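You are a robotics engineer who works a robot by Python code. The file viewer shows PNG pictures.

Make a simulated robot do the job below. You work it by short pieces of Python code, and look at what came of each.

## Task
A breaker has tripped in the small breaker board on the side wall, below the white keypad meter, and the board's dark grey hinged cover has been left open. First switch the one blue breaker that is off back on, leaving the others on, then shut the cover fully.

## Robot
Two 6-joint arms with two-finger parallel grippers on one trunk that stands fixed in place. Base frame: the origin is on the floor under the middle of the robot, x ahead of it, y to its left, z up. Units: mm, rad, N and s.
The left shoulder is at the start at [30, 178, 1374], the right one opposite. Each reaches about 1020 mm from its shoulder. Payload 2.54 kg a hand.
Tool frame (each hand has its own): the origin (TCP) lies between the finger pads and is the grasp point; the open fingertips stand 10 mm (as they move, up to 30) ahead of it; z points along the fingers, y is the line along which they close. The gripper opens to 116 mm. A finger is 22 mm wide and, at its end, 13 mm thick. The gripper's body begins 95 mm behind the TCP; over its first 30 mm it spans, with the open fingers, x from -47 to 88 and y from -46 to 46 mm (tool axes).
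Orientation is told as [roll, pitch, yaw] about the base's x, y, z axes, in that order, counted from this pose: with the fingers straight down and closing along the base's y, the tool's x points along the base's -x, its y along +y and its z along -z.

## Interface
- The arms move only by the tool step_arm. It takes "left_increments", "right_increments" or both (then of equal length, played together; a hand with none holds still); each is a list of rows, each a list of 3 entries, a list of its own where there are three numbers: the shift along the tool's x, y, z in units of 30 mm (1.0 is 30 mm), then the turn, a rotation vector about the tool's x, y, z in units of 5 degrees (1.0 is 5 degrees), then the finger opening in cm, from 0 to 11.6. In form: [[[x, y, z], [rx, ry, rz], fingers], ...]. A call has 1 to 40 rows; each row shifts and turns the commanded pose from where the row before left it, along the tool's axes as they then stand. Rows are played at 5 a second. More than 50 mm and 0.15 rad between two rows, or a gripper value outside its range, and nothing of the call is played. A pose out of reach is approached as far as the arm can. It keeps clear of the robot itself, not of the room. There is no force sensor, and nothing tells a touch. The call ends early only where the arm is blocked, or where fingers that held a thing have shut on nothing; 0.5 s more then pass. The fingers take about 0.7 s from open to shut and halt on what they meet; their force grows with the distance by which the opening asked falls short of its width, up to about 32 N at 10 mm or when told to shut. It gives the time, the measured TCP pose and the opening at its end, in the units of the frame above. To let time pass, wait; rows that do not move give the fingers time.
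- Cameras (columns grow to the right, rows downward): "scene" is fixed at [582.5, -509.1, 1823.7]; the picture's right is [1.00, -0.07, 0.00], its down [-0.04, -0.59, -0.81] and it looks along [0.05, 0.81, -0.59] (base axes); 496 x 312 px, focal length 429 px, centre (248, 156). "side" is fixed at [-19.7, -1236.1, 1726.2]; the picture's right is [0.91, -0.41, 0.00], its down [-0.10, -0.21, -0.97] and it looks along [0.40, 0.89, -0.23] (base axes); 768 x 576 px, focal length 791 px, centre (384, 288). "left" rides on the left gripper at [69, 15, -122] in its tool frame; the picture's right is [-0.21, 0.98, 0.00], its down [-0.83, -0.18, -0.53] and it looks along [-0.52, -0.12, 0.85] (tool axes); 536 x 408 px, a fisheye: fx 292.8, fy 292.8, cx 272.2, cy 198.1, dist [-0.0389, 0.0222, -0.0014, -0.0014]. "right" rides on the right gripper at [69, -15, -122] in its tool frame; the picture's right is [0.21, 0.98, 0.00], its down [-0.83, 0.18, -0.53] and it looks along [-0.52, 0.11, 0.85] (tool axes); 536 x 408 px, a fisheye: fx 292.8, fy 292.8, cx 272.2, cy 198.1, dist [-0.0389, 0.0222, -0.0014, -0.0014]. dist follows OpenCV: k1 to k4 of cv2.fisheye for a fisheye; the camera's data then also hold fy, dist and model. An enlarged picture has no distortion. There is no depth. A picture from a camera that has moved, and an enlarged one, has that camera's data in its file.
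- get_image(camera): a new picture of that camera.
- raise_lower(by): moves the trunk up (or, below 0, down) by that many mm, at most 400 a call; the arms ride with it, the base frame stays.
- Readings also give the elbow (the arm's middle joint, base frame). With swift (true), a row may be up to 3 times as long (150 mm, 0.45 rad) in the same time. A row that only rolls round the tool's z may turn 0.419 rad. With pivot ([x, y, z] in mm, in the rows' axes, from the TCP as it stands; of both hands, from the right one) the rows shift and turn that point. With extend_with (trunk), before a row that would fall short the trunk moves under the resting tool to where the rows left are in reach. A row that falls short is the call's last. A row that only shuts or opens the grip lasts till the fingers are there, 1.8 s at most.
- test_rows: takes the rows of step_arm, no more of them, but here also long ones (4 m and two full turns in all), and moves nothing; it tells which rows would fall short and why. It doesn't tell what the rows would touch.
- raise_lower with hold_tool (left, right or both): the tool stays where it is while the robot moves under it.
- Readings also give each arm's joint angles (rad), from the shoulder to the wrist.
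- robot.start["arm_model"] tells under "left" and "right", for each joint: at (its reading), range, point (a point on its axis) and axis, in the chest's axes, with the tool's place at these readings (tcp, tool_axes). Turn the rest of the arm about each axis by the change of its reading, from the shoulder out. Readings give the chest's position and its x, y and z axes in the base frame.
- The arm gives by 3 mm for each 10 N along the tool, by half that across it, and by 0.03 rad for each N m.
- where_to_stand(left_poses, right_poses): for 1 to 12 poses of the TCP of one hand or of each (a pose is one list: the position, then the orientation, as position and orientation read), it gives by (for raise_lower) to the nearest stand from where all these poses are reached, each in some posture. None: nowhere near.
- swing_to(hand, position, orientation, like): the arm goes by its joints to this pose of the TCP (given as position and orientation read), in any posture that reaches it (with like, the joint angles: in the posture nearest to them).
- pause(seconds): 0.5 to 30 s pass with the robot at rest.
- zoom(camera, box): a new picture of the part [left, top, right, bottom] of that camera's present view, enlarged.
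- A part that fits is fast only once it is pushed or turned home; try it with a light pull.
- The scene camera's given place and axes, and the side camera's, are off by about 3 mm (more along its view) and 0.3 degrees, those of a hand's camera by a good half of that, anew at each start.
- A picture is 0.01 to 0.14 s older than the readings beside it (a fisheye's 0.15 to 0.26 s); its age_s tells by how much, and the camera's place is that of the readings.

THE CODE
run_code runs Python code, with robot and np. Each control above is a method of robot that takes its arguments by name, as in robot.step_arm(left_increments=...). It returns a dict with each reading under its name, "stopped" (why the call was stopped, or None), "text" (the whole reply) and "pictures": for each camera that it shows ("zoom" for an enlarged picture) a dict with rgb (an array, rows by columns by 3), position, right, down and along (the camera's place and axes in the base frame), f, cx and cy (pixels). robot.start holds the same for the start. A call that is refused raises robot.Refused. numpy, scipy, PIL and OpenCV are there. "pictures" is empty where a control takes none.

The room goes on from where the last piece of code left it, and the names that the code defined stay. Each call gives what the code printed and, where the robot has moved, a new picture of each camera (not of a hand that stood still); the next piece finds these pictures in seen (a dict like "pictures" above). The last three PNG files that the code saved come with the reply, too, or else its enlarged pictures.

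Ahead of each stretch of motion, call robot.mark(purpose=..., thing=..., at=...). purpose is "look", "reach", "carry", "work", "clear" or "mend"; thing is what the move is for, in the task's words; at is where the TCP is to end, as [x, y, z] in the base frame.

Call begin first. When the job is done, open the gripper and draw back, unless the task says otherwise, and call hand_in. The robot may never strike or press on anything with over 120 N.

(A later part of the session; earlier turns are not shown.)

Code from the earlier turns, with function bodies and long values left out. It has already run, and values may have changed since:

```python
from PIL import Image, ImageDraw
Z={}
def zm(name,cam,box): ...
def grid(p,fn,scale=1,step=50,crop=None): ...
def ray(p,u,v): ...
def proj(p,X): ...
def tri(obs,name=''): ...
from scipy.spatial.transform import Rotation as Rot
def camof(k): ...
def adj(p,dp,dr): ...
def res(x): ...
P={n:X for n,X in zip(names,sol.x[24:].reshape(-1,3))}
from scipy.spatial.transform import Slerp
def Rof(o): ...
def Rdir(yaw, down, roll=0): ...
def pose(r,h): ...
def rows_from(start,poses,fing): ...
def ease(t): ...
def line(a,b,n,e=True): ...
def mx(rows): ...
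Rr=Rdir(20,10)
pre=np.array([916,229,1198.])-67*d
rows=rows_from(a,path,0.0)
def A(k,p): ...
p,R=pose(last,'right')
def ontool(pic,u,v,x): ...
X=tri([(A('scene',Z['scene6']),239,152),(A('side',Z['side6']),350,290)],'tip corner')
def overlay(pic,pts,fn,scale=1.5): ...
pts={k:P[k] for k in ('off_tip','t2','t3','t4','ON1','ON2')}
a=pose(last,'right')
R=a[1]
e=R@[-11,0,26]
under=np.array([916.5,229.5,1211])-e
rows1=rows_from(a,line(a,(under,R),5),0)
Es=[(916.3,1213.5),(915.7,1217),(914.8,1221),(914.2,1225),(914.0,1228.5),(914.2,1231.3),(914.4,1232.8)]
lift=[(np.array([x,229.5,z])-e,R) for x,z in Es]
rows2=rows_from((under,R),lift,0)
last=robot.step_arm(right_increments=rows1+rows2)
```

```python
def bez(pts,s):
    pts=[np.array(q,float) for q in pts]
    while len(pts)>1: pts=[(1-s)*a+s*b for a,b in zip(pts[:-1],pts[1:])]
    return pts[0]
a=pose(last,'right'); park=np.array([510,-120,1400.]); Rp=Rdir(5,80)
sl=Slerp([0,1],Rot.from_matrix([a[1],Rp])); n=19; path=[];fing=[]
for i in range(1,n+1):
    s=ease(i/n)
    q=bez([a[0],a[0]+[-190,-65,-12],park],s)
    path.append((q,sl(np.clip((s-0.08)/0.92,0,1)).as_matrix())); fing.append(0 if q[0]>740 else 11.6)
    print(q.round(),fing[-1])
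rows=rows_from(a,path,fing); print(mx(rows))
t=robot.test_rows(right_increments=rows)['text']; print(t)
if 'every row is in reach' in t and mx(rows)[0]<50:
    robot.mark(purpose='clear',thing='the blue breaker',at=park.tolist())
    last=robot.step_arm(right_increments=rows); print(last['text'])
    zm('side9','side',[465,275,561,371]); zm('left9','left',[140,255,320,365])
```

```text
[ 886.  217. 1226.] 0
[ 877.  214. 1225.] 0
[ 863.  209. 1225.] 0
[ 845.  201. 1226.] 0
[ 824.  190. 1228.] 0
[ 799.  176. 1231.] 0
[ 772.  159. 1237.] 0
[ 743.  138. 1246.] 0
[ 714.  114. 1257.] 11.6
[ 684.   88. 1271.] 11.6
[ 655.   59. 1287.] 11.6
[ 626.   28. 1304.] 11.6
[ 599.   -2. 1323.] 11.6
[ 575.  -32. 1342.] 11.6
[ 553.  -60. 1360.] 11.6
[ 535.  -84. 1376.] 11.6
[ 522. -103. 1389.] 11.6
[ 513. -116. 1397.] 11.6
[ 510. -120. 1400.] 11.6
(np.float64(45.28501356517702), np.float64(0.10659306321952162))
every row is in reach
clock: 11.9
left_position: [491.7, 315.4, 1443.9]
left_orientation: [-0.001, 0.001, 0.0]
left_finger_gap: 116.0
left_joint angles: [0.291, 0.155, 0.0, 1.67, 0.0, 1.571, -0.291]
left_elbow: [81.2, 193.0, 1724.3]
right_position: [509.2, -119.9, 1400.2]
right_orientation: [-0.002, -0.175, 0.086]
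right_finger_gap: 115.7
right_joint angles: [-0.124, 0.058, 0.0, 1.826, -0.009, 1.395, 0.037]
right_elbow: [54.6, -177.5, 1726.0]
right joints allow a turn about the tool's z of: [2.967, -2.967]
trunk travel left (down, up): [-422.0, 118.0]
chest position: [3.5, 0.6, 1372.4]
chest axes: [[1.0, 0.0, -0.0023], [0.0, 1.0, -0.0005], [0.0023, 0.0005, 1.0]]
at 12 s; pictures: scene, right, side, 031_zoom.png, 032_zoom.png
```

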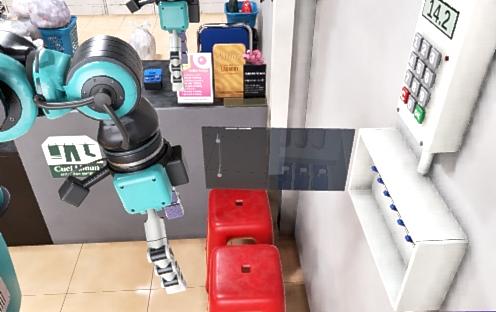

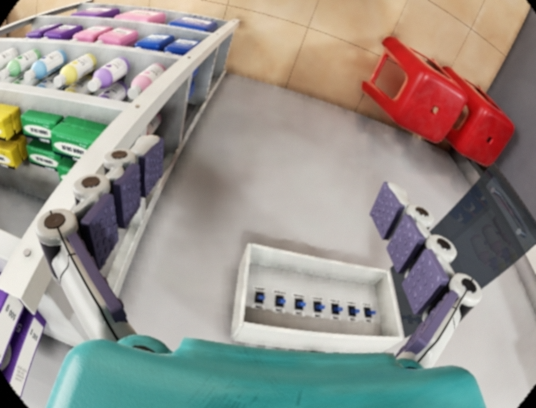

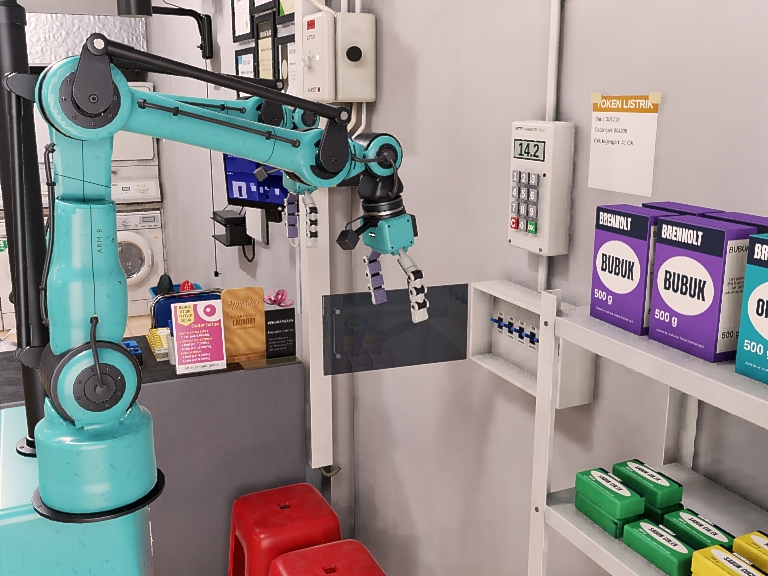

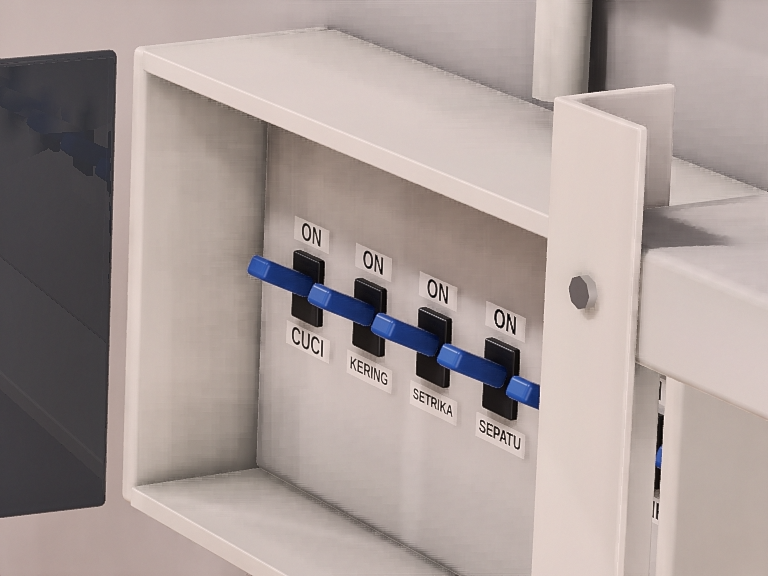

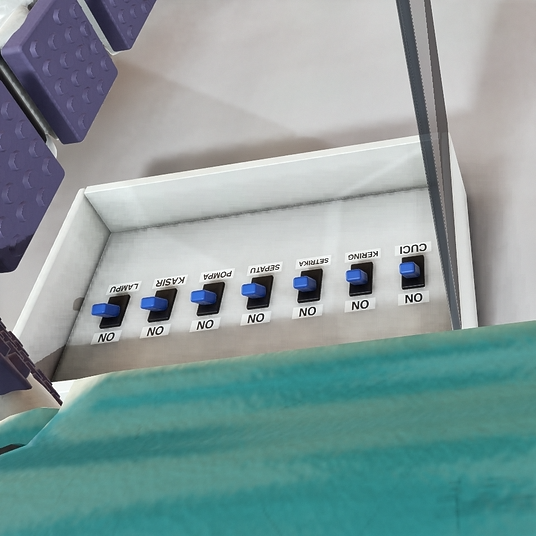

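```python
H=np.array([868.5,272.,0]); TH0=94.8
def un(th):
    t=np.radians(th); return np.array([-np.sin(t),-np.cos(t),0]),np.array([-np.cos(t),np.sin(t),0])
def pushpose(th,gap=0,r=230,z=1245):
    s=np.clip(1-th/TH0,0,1); R=Rdir(-35+25*s,50-25*s); u,n=un(th)
    tips=np.array([[x,y,zz] for x in(-10.5,10.5) for y,zz in((-13,21),(-8,26),(8,26),(13,21))])@R.T
    c=26*R[:,2]; sup=((tips-c)@-n).max()
    return H+[0,0,z]+r*u+(3+sup+gap)*n-c,R
def handpts(g):
    h=g/2; tip=26-16*g/116; pts=[]
    for sy in(-1,1):
        for x in(-12,12):
            for zz,w in((tip,13),(tip-13,13),(tip-26,20),(tip-48,20),(tip-70,22)):
                pts+=[[x,sy*(h+w),zz],[x,sy*h,zz]]
    pts+=[[x,y,zz] for x in(-47,0,47,88) for y in(-46,0,46) for zz in(-95,-125,-160)]
    return np.array(pts,float)
def clear(ps,th,g):
    u,n=un(th); X=ps[0]+handpts(g)@ps[1].T-H; L=np.c_[X@u,X@n,X[:,2]]
    def db(lo,hi): return np.linalg.norm(np.maximum(0,np.maximum(np.array(lo)-L,L-np.array(hi))),axis=1).min()
    return round(db([0,-3,1140],[340,3,1320]),1),round(db([298,0,1172],[314,40,1286]),1)
a=pose(last,'left'); b=pushpose(TH0,gap=12)
sl=Slerp([0,1],Rot.from_matrix([a[1],b[1]])); n=12; pathA=[]
for i in range(1,n+1):
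    s=ease(i/n); ps=(bez([a[0],[620,400,1350],b[0]],s),sl(s).as_matrix()); pathA.append(ps)
    print(ps[0].round(),clear(ps,TH0,max(0,min(116,116-30*(i-2)))),clear(ps,TH0,0))
rowsA=rows_from(a,pathA,0); print(mx(rowsA))
n=24; pathB=[]; thS=TH0+np.degrees(12/230); thE=3.0
for i in range(1,n+1):
    th=thS+(thE-thS)*ease(i/n); ps=pushpose(th); pathB.append(ps); print(round(th,1),ps[0].round(),clear(ps,min(th,TH0),0))
rowsB=rows_from(b,pathB,0); print(mx(rowsB))
print(robot.test_rows(left_increments=rowsA+rowsB)['text'])
```

```text
[ 497.  319. 1440.] (np.float64(118.6), np.float64(156.9)) (np.float64(96.8), np.float64(136.8))
[ 510.  327. 1430.] (np.float64(106.0), np.float64(143.3)) (np.float64(85.7), np.float64(123.5))
[ 529.  338. 1415.] (np.float64(82.1), np.float64(118.6)) (np.float64(72.3), np.float64(105.3))
[ 550.  349. 1396.] (np.float64(57.7), np.float64(93.1)) (np.float64(59.0), np.float64(84.4))
[ 571.  357. 1375.] (np.float64(43.8), np.float64(64.8)) (np.float64(51.1), np.float64(61.3))
[ 590.  361. 1352.] (np.float64(46.1), np.float64(40.9)) (np.float64(46.1), np.float64(40.9))
[ 605.  361. 1330.] (np.float64(43.4), np.float64(31.4)) (np.float64(43.4), np.float64(31.4))
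[ 616.  356. 1310.] (np.float64(37.0), np.float64(29.7)) (np.float64(37.0), np.float64(29.7))
[ 623.  348. 1292.] (np.float64(29.4), np.float64(26.3)) (np.float64(29.4), np.float64(26.3))
[ 626.  339. 1278.] (np.float64(20.1), np.float64(21.6)) (np.float64(20.1), np.float64(21.6))
[ 628.  332. 1268.] (np.float64(12.7), np.float64(13.3)) (np.float64(12.7), np.float64(13.3))
[ 628.  329. 1265.] (np.float64(9.8), np.float64(11.2)) (np.float64(9.8), np.float64(11.2))
(np.float64(31.069066834464664), np.float64(0.11391492158201234))
97.3 [ 629.  327. 1265.] (np.float64(7.9), np.float64(12.1))
95.9 [ 628.  322. 1265.] (np.float64(2.4), np.float64(11.6))
93.7 [ 626.  313. 1265.] (np.float64(0.0), np.float64(11.0))
90.8 [ 625.  301. 1265.] (np.float64(0.0), np.float64(10.6))
87.2 [ 623.  286. 1264.] (np.float64(0.0), np.float64(10.3))
83.0 [ 623.  269. 1264.] (np.float64(0.0), np.float64(10.3))
78.3 [ 625.  250. 1264.] (np.float64(0.0), np.float64(10.7))
73.2 [ 628.  229. 1263.] (np.float64(0.0), np.float64(11.7))
67.8 [ 633.  207. 1263.] (np.float64(0.0), np.float64(14.1))
62.1 [ 641.  185. 1262.] (np.float64(0.0), np.float64(17.6))
56.3 [ 652.  164. 1262.] (np.float64(0.0), np.float64(22.1))
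50.4 [ 665.  143. 1261.] (np.float64(0.0), np.float64(26.9))
44.5 [ 680.  124. 1261.] (np.float64(0.0), np.float64(31.8))
38.7 [ 696.  107. 1260.] (np.float64(0.0), np.float64(34.7))
33.0 [ 714.   92. 1259.] (np.float64(0.0), np.float64(38.0))
27.6 [ 732.   79. 1259.] (np.float64(0.0), np.float64(41.6))
22.5 [ 751.   69. 1258.] (np.float64(0.0), np.float64(44.2))
17.8 [ 768.   61. 1258.] (np.float64(0.0), np.float64(46.2))
13.6 [ 784.   56. 1257.] (np.float64(0.0), np.float64(48.0))
10.0 [ 798.   52. 1257.] (np.float64(0.0), np.float64(48.8))
7.1 [ 809.   50. 1257.] (np.float64(0.0), np.float64(49.6))
4.9 [ 818.   48. 1257.] (np.float64(0.0), np.float64(50.1))
3.5 [ 823.   47. 1256.] (np.float64(0.0), np.float64(50.5))
3.0 [ 825.   47. 1256.] (np.float64(0.0), np.float64(50.7))
(np.float64(24.19780199793302), np.float64(0.03847249956005414))
every row is in reach
at 12 s; pictures: scene, side
```

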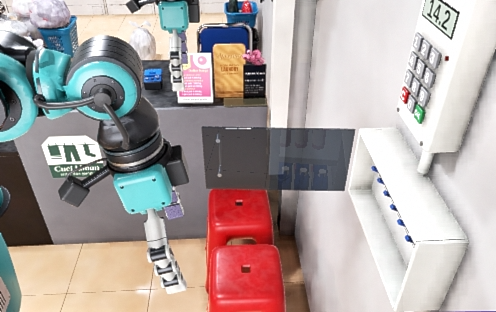

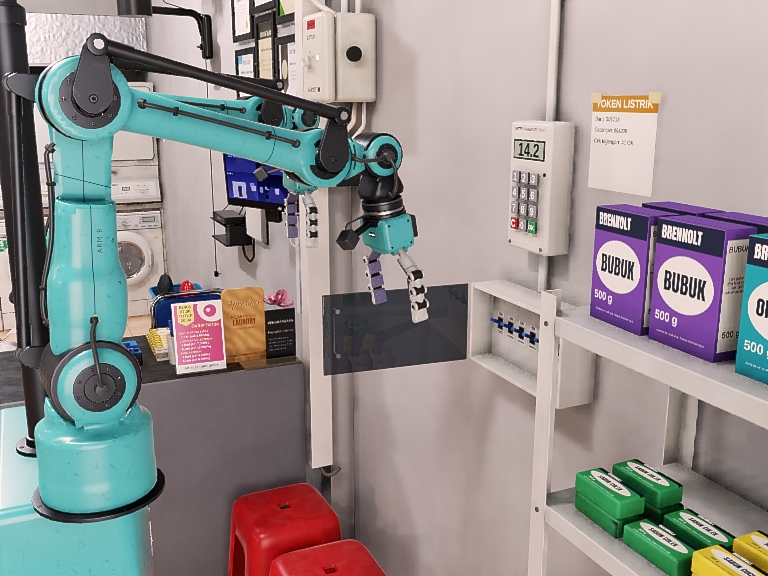

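```python
RR,ZZ=212,1250
a=pose(last,'left'); b=pushpose(TH0,gap=12,r=RR,z=ZZ)
sl=Slerp([0,1],Rot.from_matrix([a[1],b[1]])); n=12
pathA=[(bez([a[0],[630,395,1355],b[0]],ease(i/n)),sl(ease(i/n)).as_matrix()) for i in range(1,n+1)]
rowsA=rows_from(a,pathA,0)
n=24; thS=TH0+np.degrees(12/RR); thE=2.5
ths=[thS+(thE-thS)*ease(i/n) for i in range(1,n+1)]
pathB=[pushpose(th,r=RR,z=ZZ) for th in ths]; rowsB=rows_from(b,pathB,0)
cA=np.min([clear(ps,TH0,0) for ps in pathA],axis=0); cB=min(clear(ps,min(th,TH0),0)[1] for ps,th in zip(pathB,ths)); print(cA,cB)
t=robot.test_rows(left_increments=rowsA+rowsB)['text']; print(t)
if 'every row is in reach' in t and cA.min()>8 and cB>15:
    robot.mark(purpose='reach',thing='the dark grey hinged cover',at=b[0].round(1).tolist())
    last=robot.step_arm(left_increments=rowsA); print(last['stopped'],last['left_position'],b[0])
    if not last['stopped'] and np.linalg.norm(np.array(last['left_position'])-b[0])<6:
        robot.mark(purpose='work',thing='the dark grey hinged cover',at=pathB[-1][0].round(1).tolist())
        last=robot.step_arm(left_increments=rowsB); print(last['text'],pathB[-1][0])
        zm('side10','side',[450,270,600,410]); zm('scene10','scene',[375,205,475,312]); zm('right10','right',[210,220,420,360])
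```

```text
[ 9.8 29.8] 29.0
every row is in reach
None [645.1, 328.4, 1270.1] [ 645.95207226  327.88997601 1269.91715552]
clock: 21.5
left_position: [827.3, 66.1, 1261.9]
left_orientation: [0.011, -1.121, -0.195]
left_finger_gap: 0.0
left_joint angles: [-0.124, 0.827, 0.0, 2.402, 0.12, 0.45, -0.14]
left_elbow: [285.5, 144.7, 1615.0]
right_position: [509.3, -120.2, 1400.2]
right_orientation: [-0.002, -0.175, 0.086]
right_finger_gap: 115.7
right_joint angles: [-0.124, 0.054, 0.0, 1.826, -0.009, 1.395, 0.037]
right_elbow: [49.2, -177.1, 1726.5]
left joints allow a turn about the tool's z of: [2.793, -3.142]
trunk travel left (down, up): [-422.0, 118.0]
chest position: [4.4, -1.6, 1371.9]
chest axes: [[1.0, 0.0, -0.0031], [0.0, 1.0, 0.0001], [0.0031, -0.0001, 1.0]] [ 827.59322542   64.91339552 1261.25848422]
at 22 s; pictures: scene, left, side, 039_zoom.png, 040_zoom.png, 041_zoom.png
```

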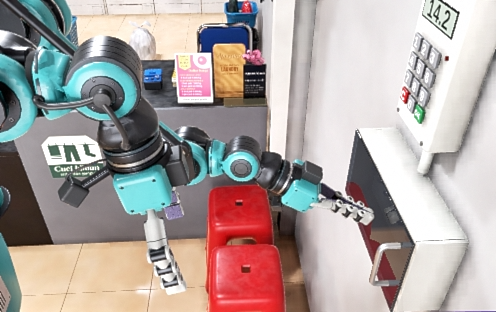

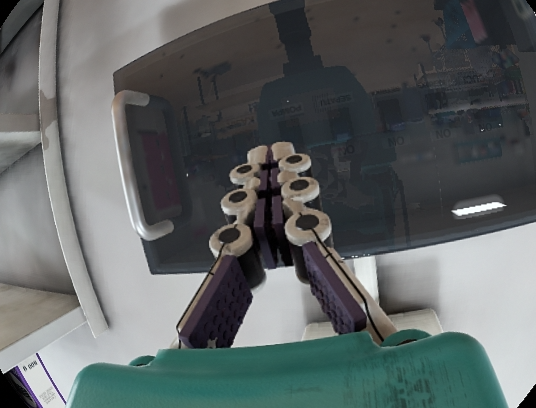

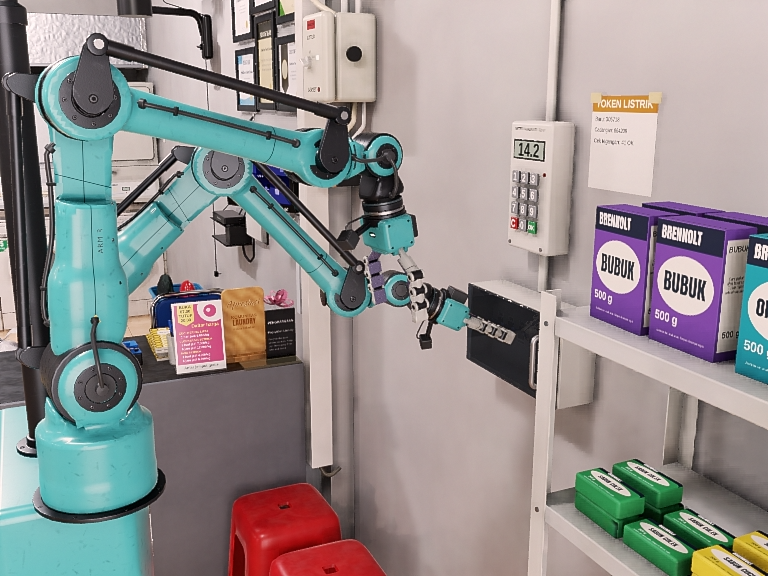

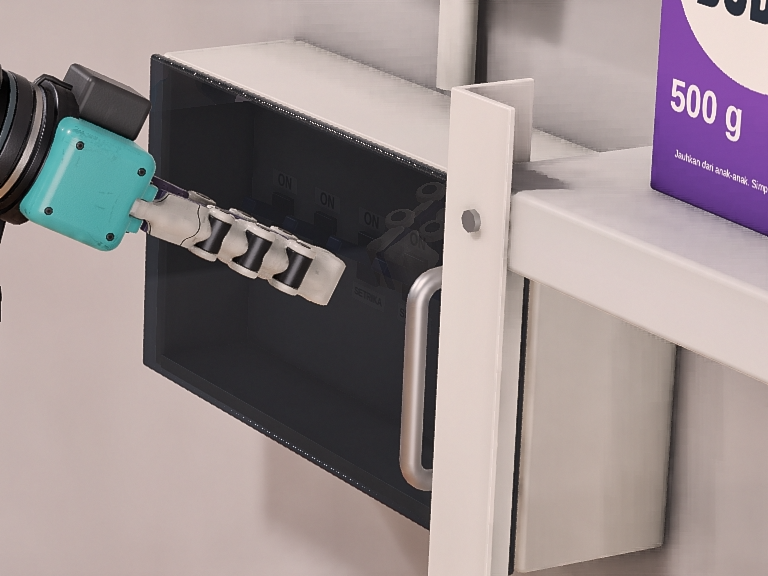

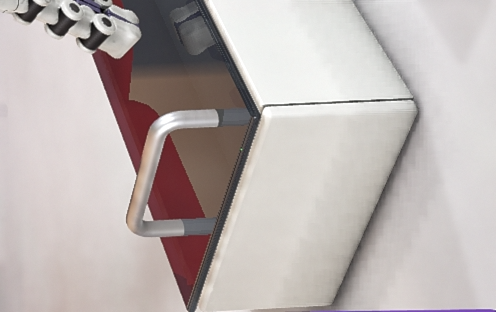

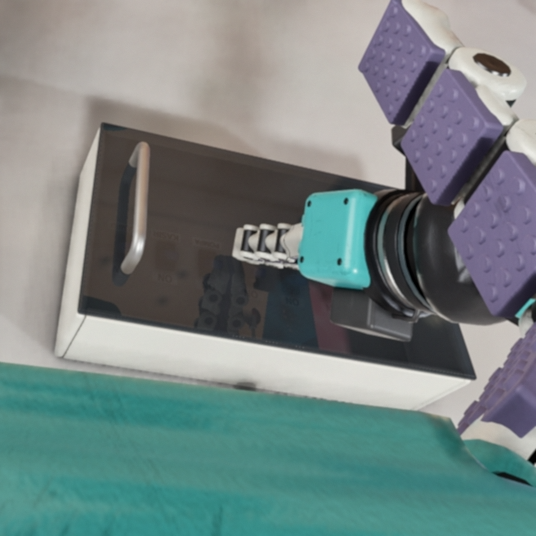

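```python
zm('scene11','scene',[390,218,442,270]); zm('scene12','scene',[335,110,387,162]); zm('side11','side',[510,330,606,426])
grid(Z['scene11'],'a.png',3,20,crop=(120,60,380,260)); grid(Z['scene12'],'b.png',3,20,crop=(120,60,380,260)); grid(Z['side11'],'c.png',3,20,crop=(260,330,480,530))
```

```text
at 22 s; pictures: a.png, b.png, c.png
```

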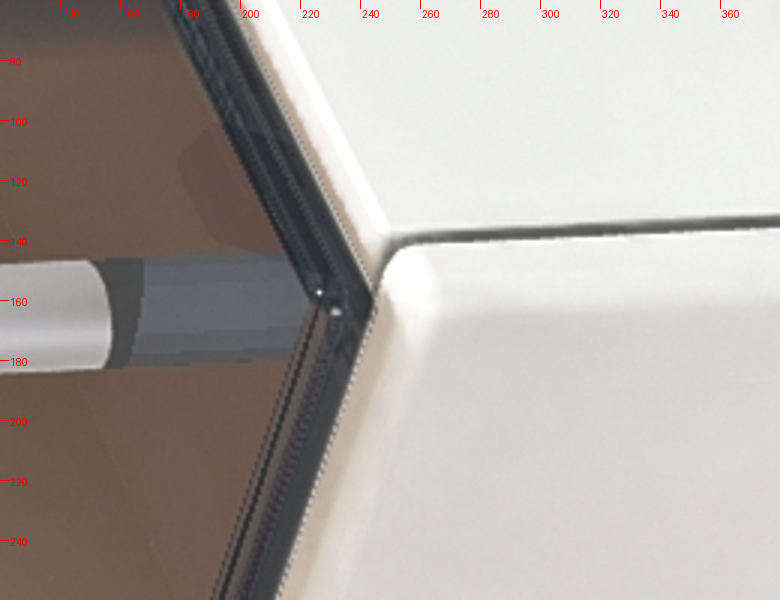

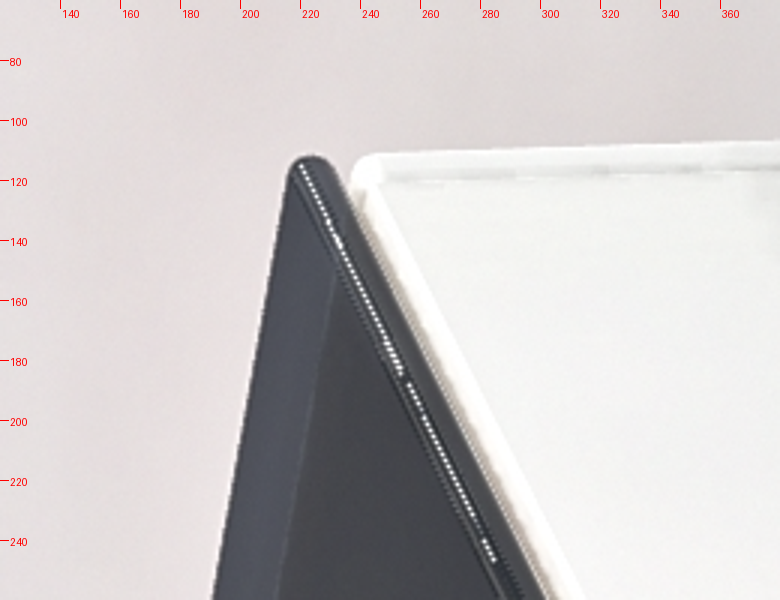

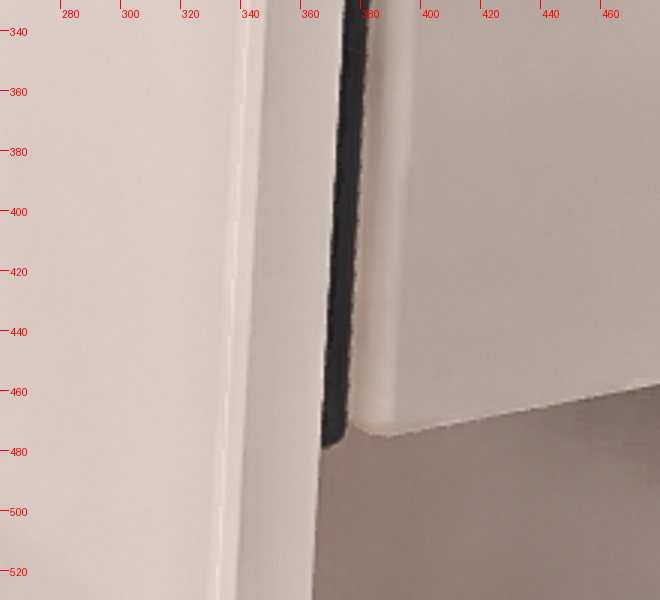

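```python
def onz(pic,u,v,z=1320):
    o,dd=ray(pic,u,v); return o+dd*(z-o[2])/dd[2]
s1,s2=A('scene',Z['scene11']),A('scene',Z['scene12'])
ch,cf=onz(s2,223,115),onz(s1,232,161); bh,bf=onz(s2,243,120),onz(s1,250,139)
print(ch.round(1),cf.round(1),bh.round(1),bf.round(1))
ang=lambda a,b: np.degrees(np.arctan2(a[0]-b[0],a[1]-b[1]))
print('cover',ang(ch,cf),'box',ang(bh,bf))
p,R=pose(last,'left'); print((p+R@[-10.5,8,26]).round(1))
```

```text
[ 869.7  267.4 1320. ] [ 867.8  -68.7 1320. ] [ 876.   263.6 1320. ] [ 875.4  -61.5 1320. ]
cover 0.31385577855234637 box 0.1128037725491074
[ 856.3   68.8 1260.1]
at 22 s; pictures: none, as the robot has not moved
```

```python
a=pose(last,'left'); tgt=a[0]+[13,0,0]
robot.mark(purpose='work',thing='the dark grey hinged cover',at=tgt.round(1).tolist())
last=robot.step_arm(left_increments=rows_from(a,line(a,(tgt,a[1]),5),0)); print(last['text'],tgt)
zm('scene13','scene',[390,218,442,270]); zm('side13','side',[470,290,566,386])
grid(Z['scene13'],'a.png',3,20,crop=(120,60,380,260)); grid(Z['side13'],'b.png')
```

```text
clock: 22.9
left_position: [838.1, 65.4, 1260.6]
left_orientation: [0.01, -1.116, -0.191]
left_finger_gap: 0.0
left_joint angles: [-0.122, 0.852, 0.0, 2.375, 0.124, 0.454, -0.141]
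left_elbow: [293.1, 145.3, 1608.8]
right_position: [509.1, -122.3, 1401.0]
right_orientation: [-0.002, -0.175, 0.086]
right_finger_gap: 115.7
right_joint angles: [-0.124, 0.054, 0.0, 1.826, -0.009, 1.395, 0.037]
right_elbow: [49.2, -177.1, 1726.5]
left joints allow a turn about the tool's z of: [2.793, -3.142]
trunk travel left (down, up): [-422.0, 118.0]
chest position: [2.7, 0.0, 1373.4]
chest axes: [[1.0, 0.0, -0.0025], [0.0, 1.0, 0.0], [0.0025, 0.0, 1.0]] [ 840.3   66.1 1261.9]
at 23 s; pictures: scene, left, side, a.png, b.png
```

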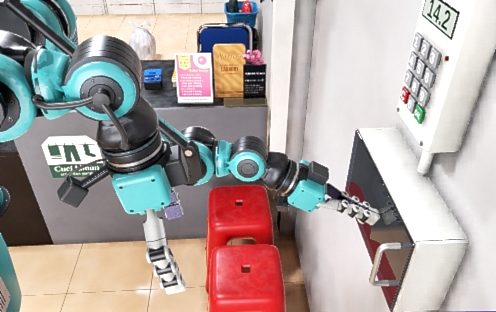

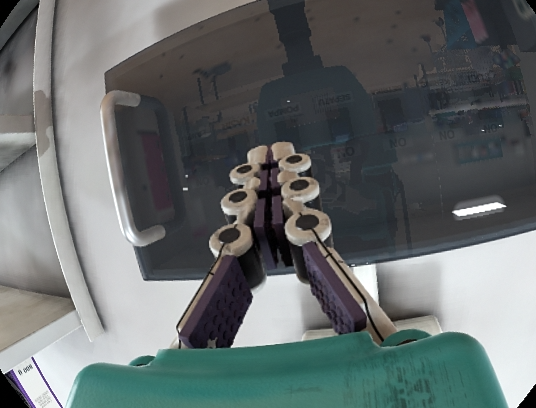

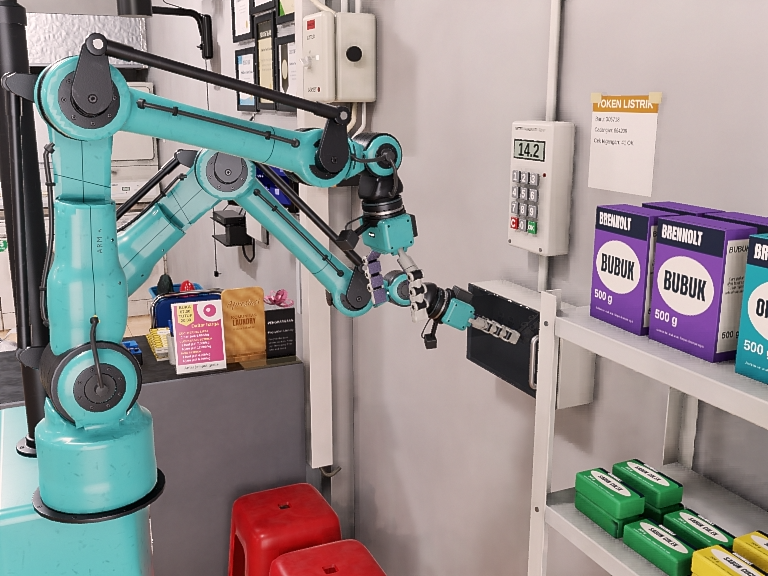

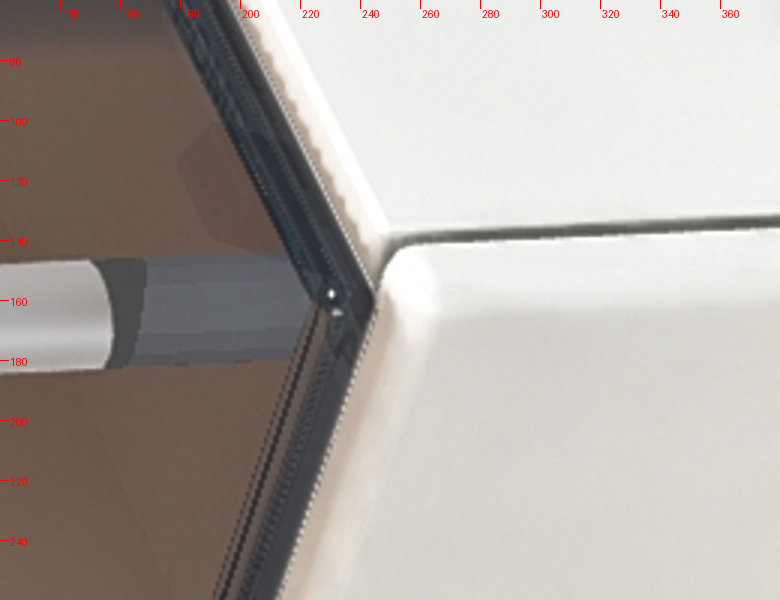

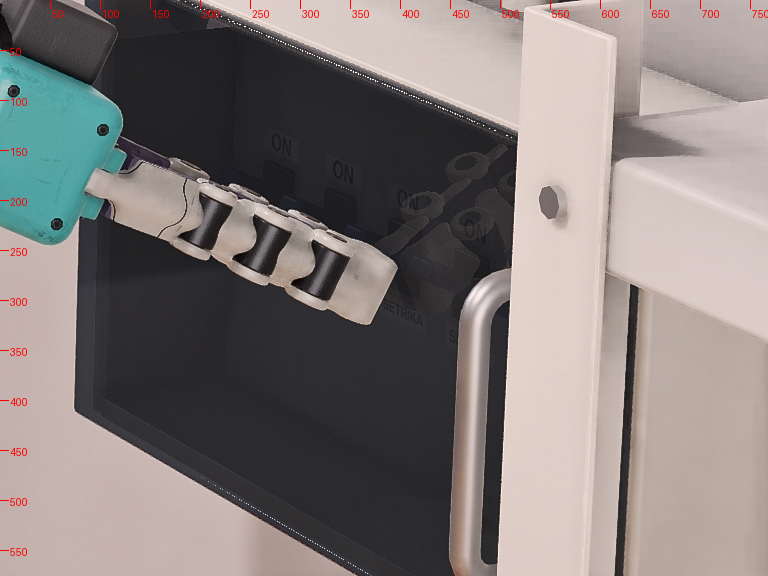

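```python
a=pose(last,'left'); end=np.array([630,170,1370.]); Re=Rdir(-3,50); n=11
sl=Slerp([0,1],Rot.from_matrix([a[1],Re]))
path=[(bez([a[0],a[0]+[-110,25,40],end],ease(i/n)),sl(ease(i/n)).as_matrix()) for i in range(1,n+1)]
rows=rows_from(a,path,[0 if q[0]>770 else 11.6 for q,_ in path]); print(mx(rows))
t=robot.test_rows(left_increments=rows)['text']; print(t)
if 'every row is in reach' in t:
    robot.mark(purpose='clear',thing='the dark grey hinged cover',at=end.tolist())
    last=robot.step_arm(left_increments=rows); print(last['text'])
    zm('scene14','scene',[390,218,442,270]); zm('side14','side',[465,275,561,371]); zm('left14','left',[110,130,400,330])
    grid(Z['scene14'],'a.png',3,20,crop=(120,60,380,260))
    for k,fn in(('side14','b.png'),('left14','c.png')):
        Image.fromarray(np.clip((Z[k]['rgb'].astype(float)-25)*4,0,255).astype(np.uint8)).save(fn)
```

```text
(np.float64(34.99283568075399), np.float64(0.059501974942319534))
every row is in reach
clock: 25.6
left_position: [631.6, 171.5, 1368.5]
left_orientation: [-0.01, -0.707, -0.048]
left_finger_gap: 115.5
left_joint angles: [0.01, 0.162, 0.0, 2.1, 0.065, 0.864, -0.087]
left_elbow: [88.5, 179.9, 1722.1]
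right_position: [509.2, -120.6, 1401.0]
right_orientation: [-0.002, -0.173, 0.086]
right_finger_gap: 115.7
right_joint angles: [-0.124, 0.058, 0.0, 1.826, -0.009, 1.395, 0.037]
right_elbow: [50.4, -176.4, 1724.4]
left joints allow a turn about the tool's z of: [2.793, -2.967]
trunk travel left (down, up): [-422.0, 118.0]
chest position: [2.7, 0.3, 1373.5]
chest axes: [[1.0, 0.0, -0.0024], [0.0, 1.0, -0.0001], [0.0024, 0.0001, 1.0]]
at 26 s; pictures: scene, left, side, a.png, b.png, c.png
```

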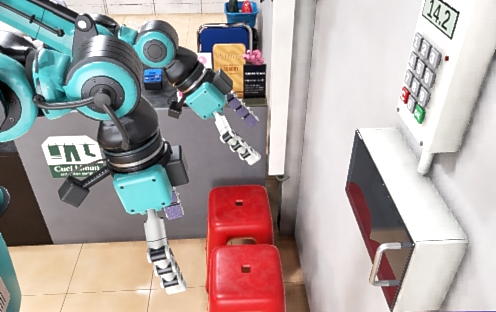

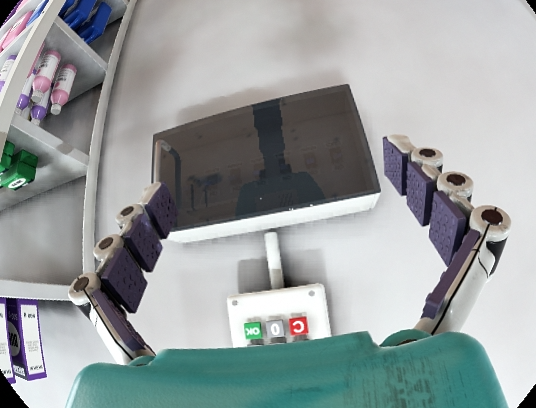

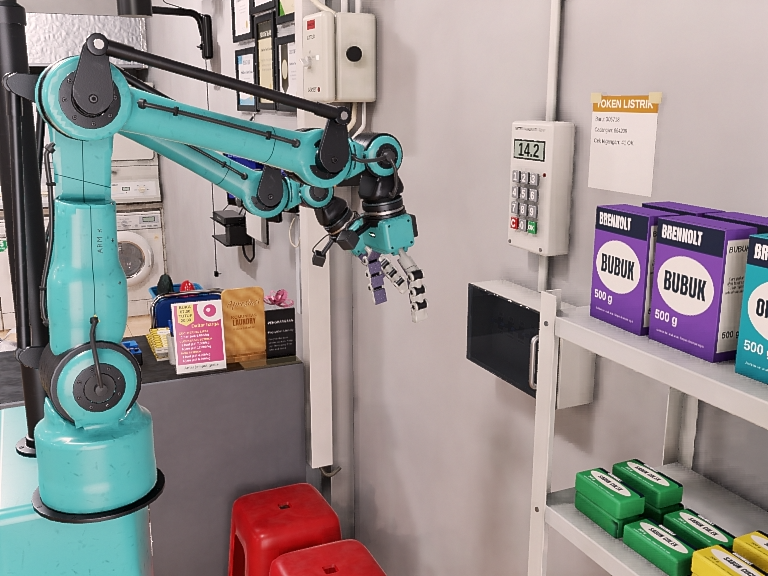

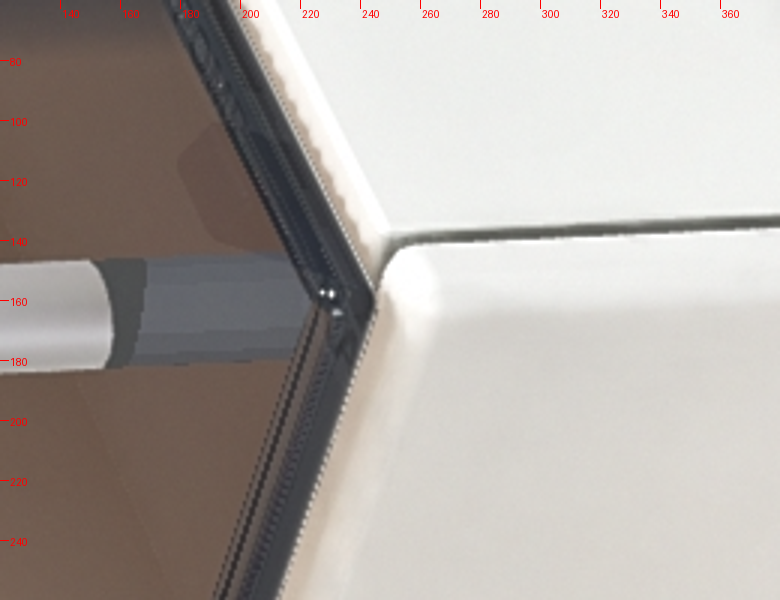

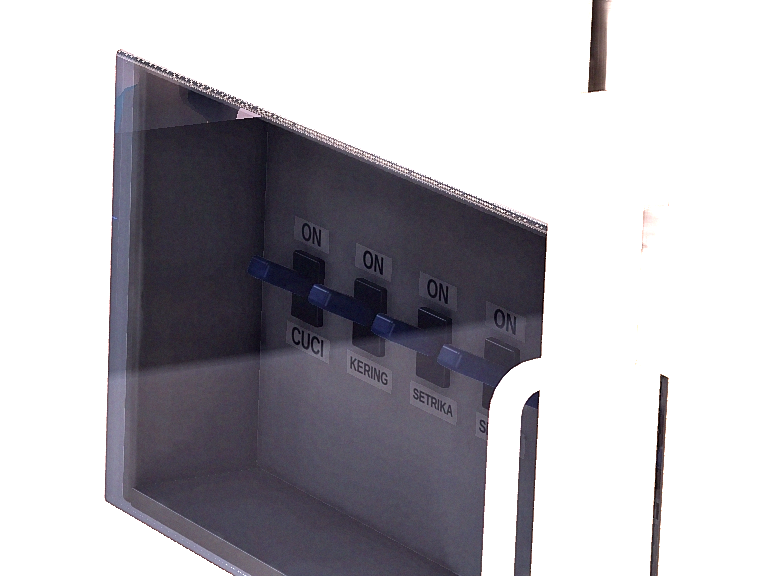

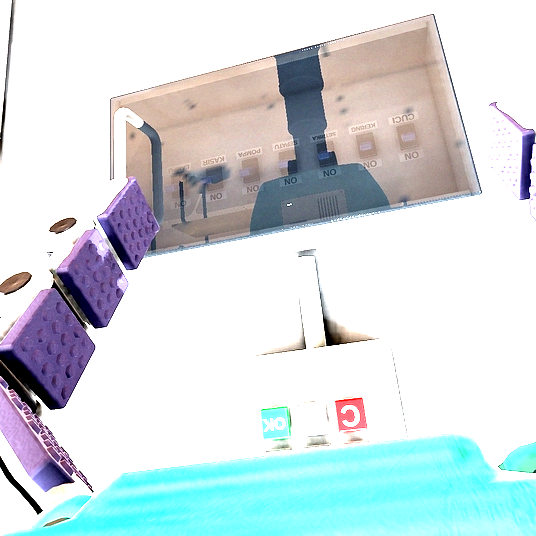

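Request:
hand_in()

```text
Handed in.
```

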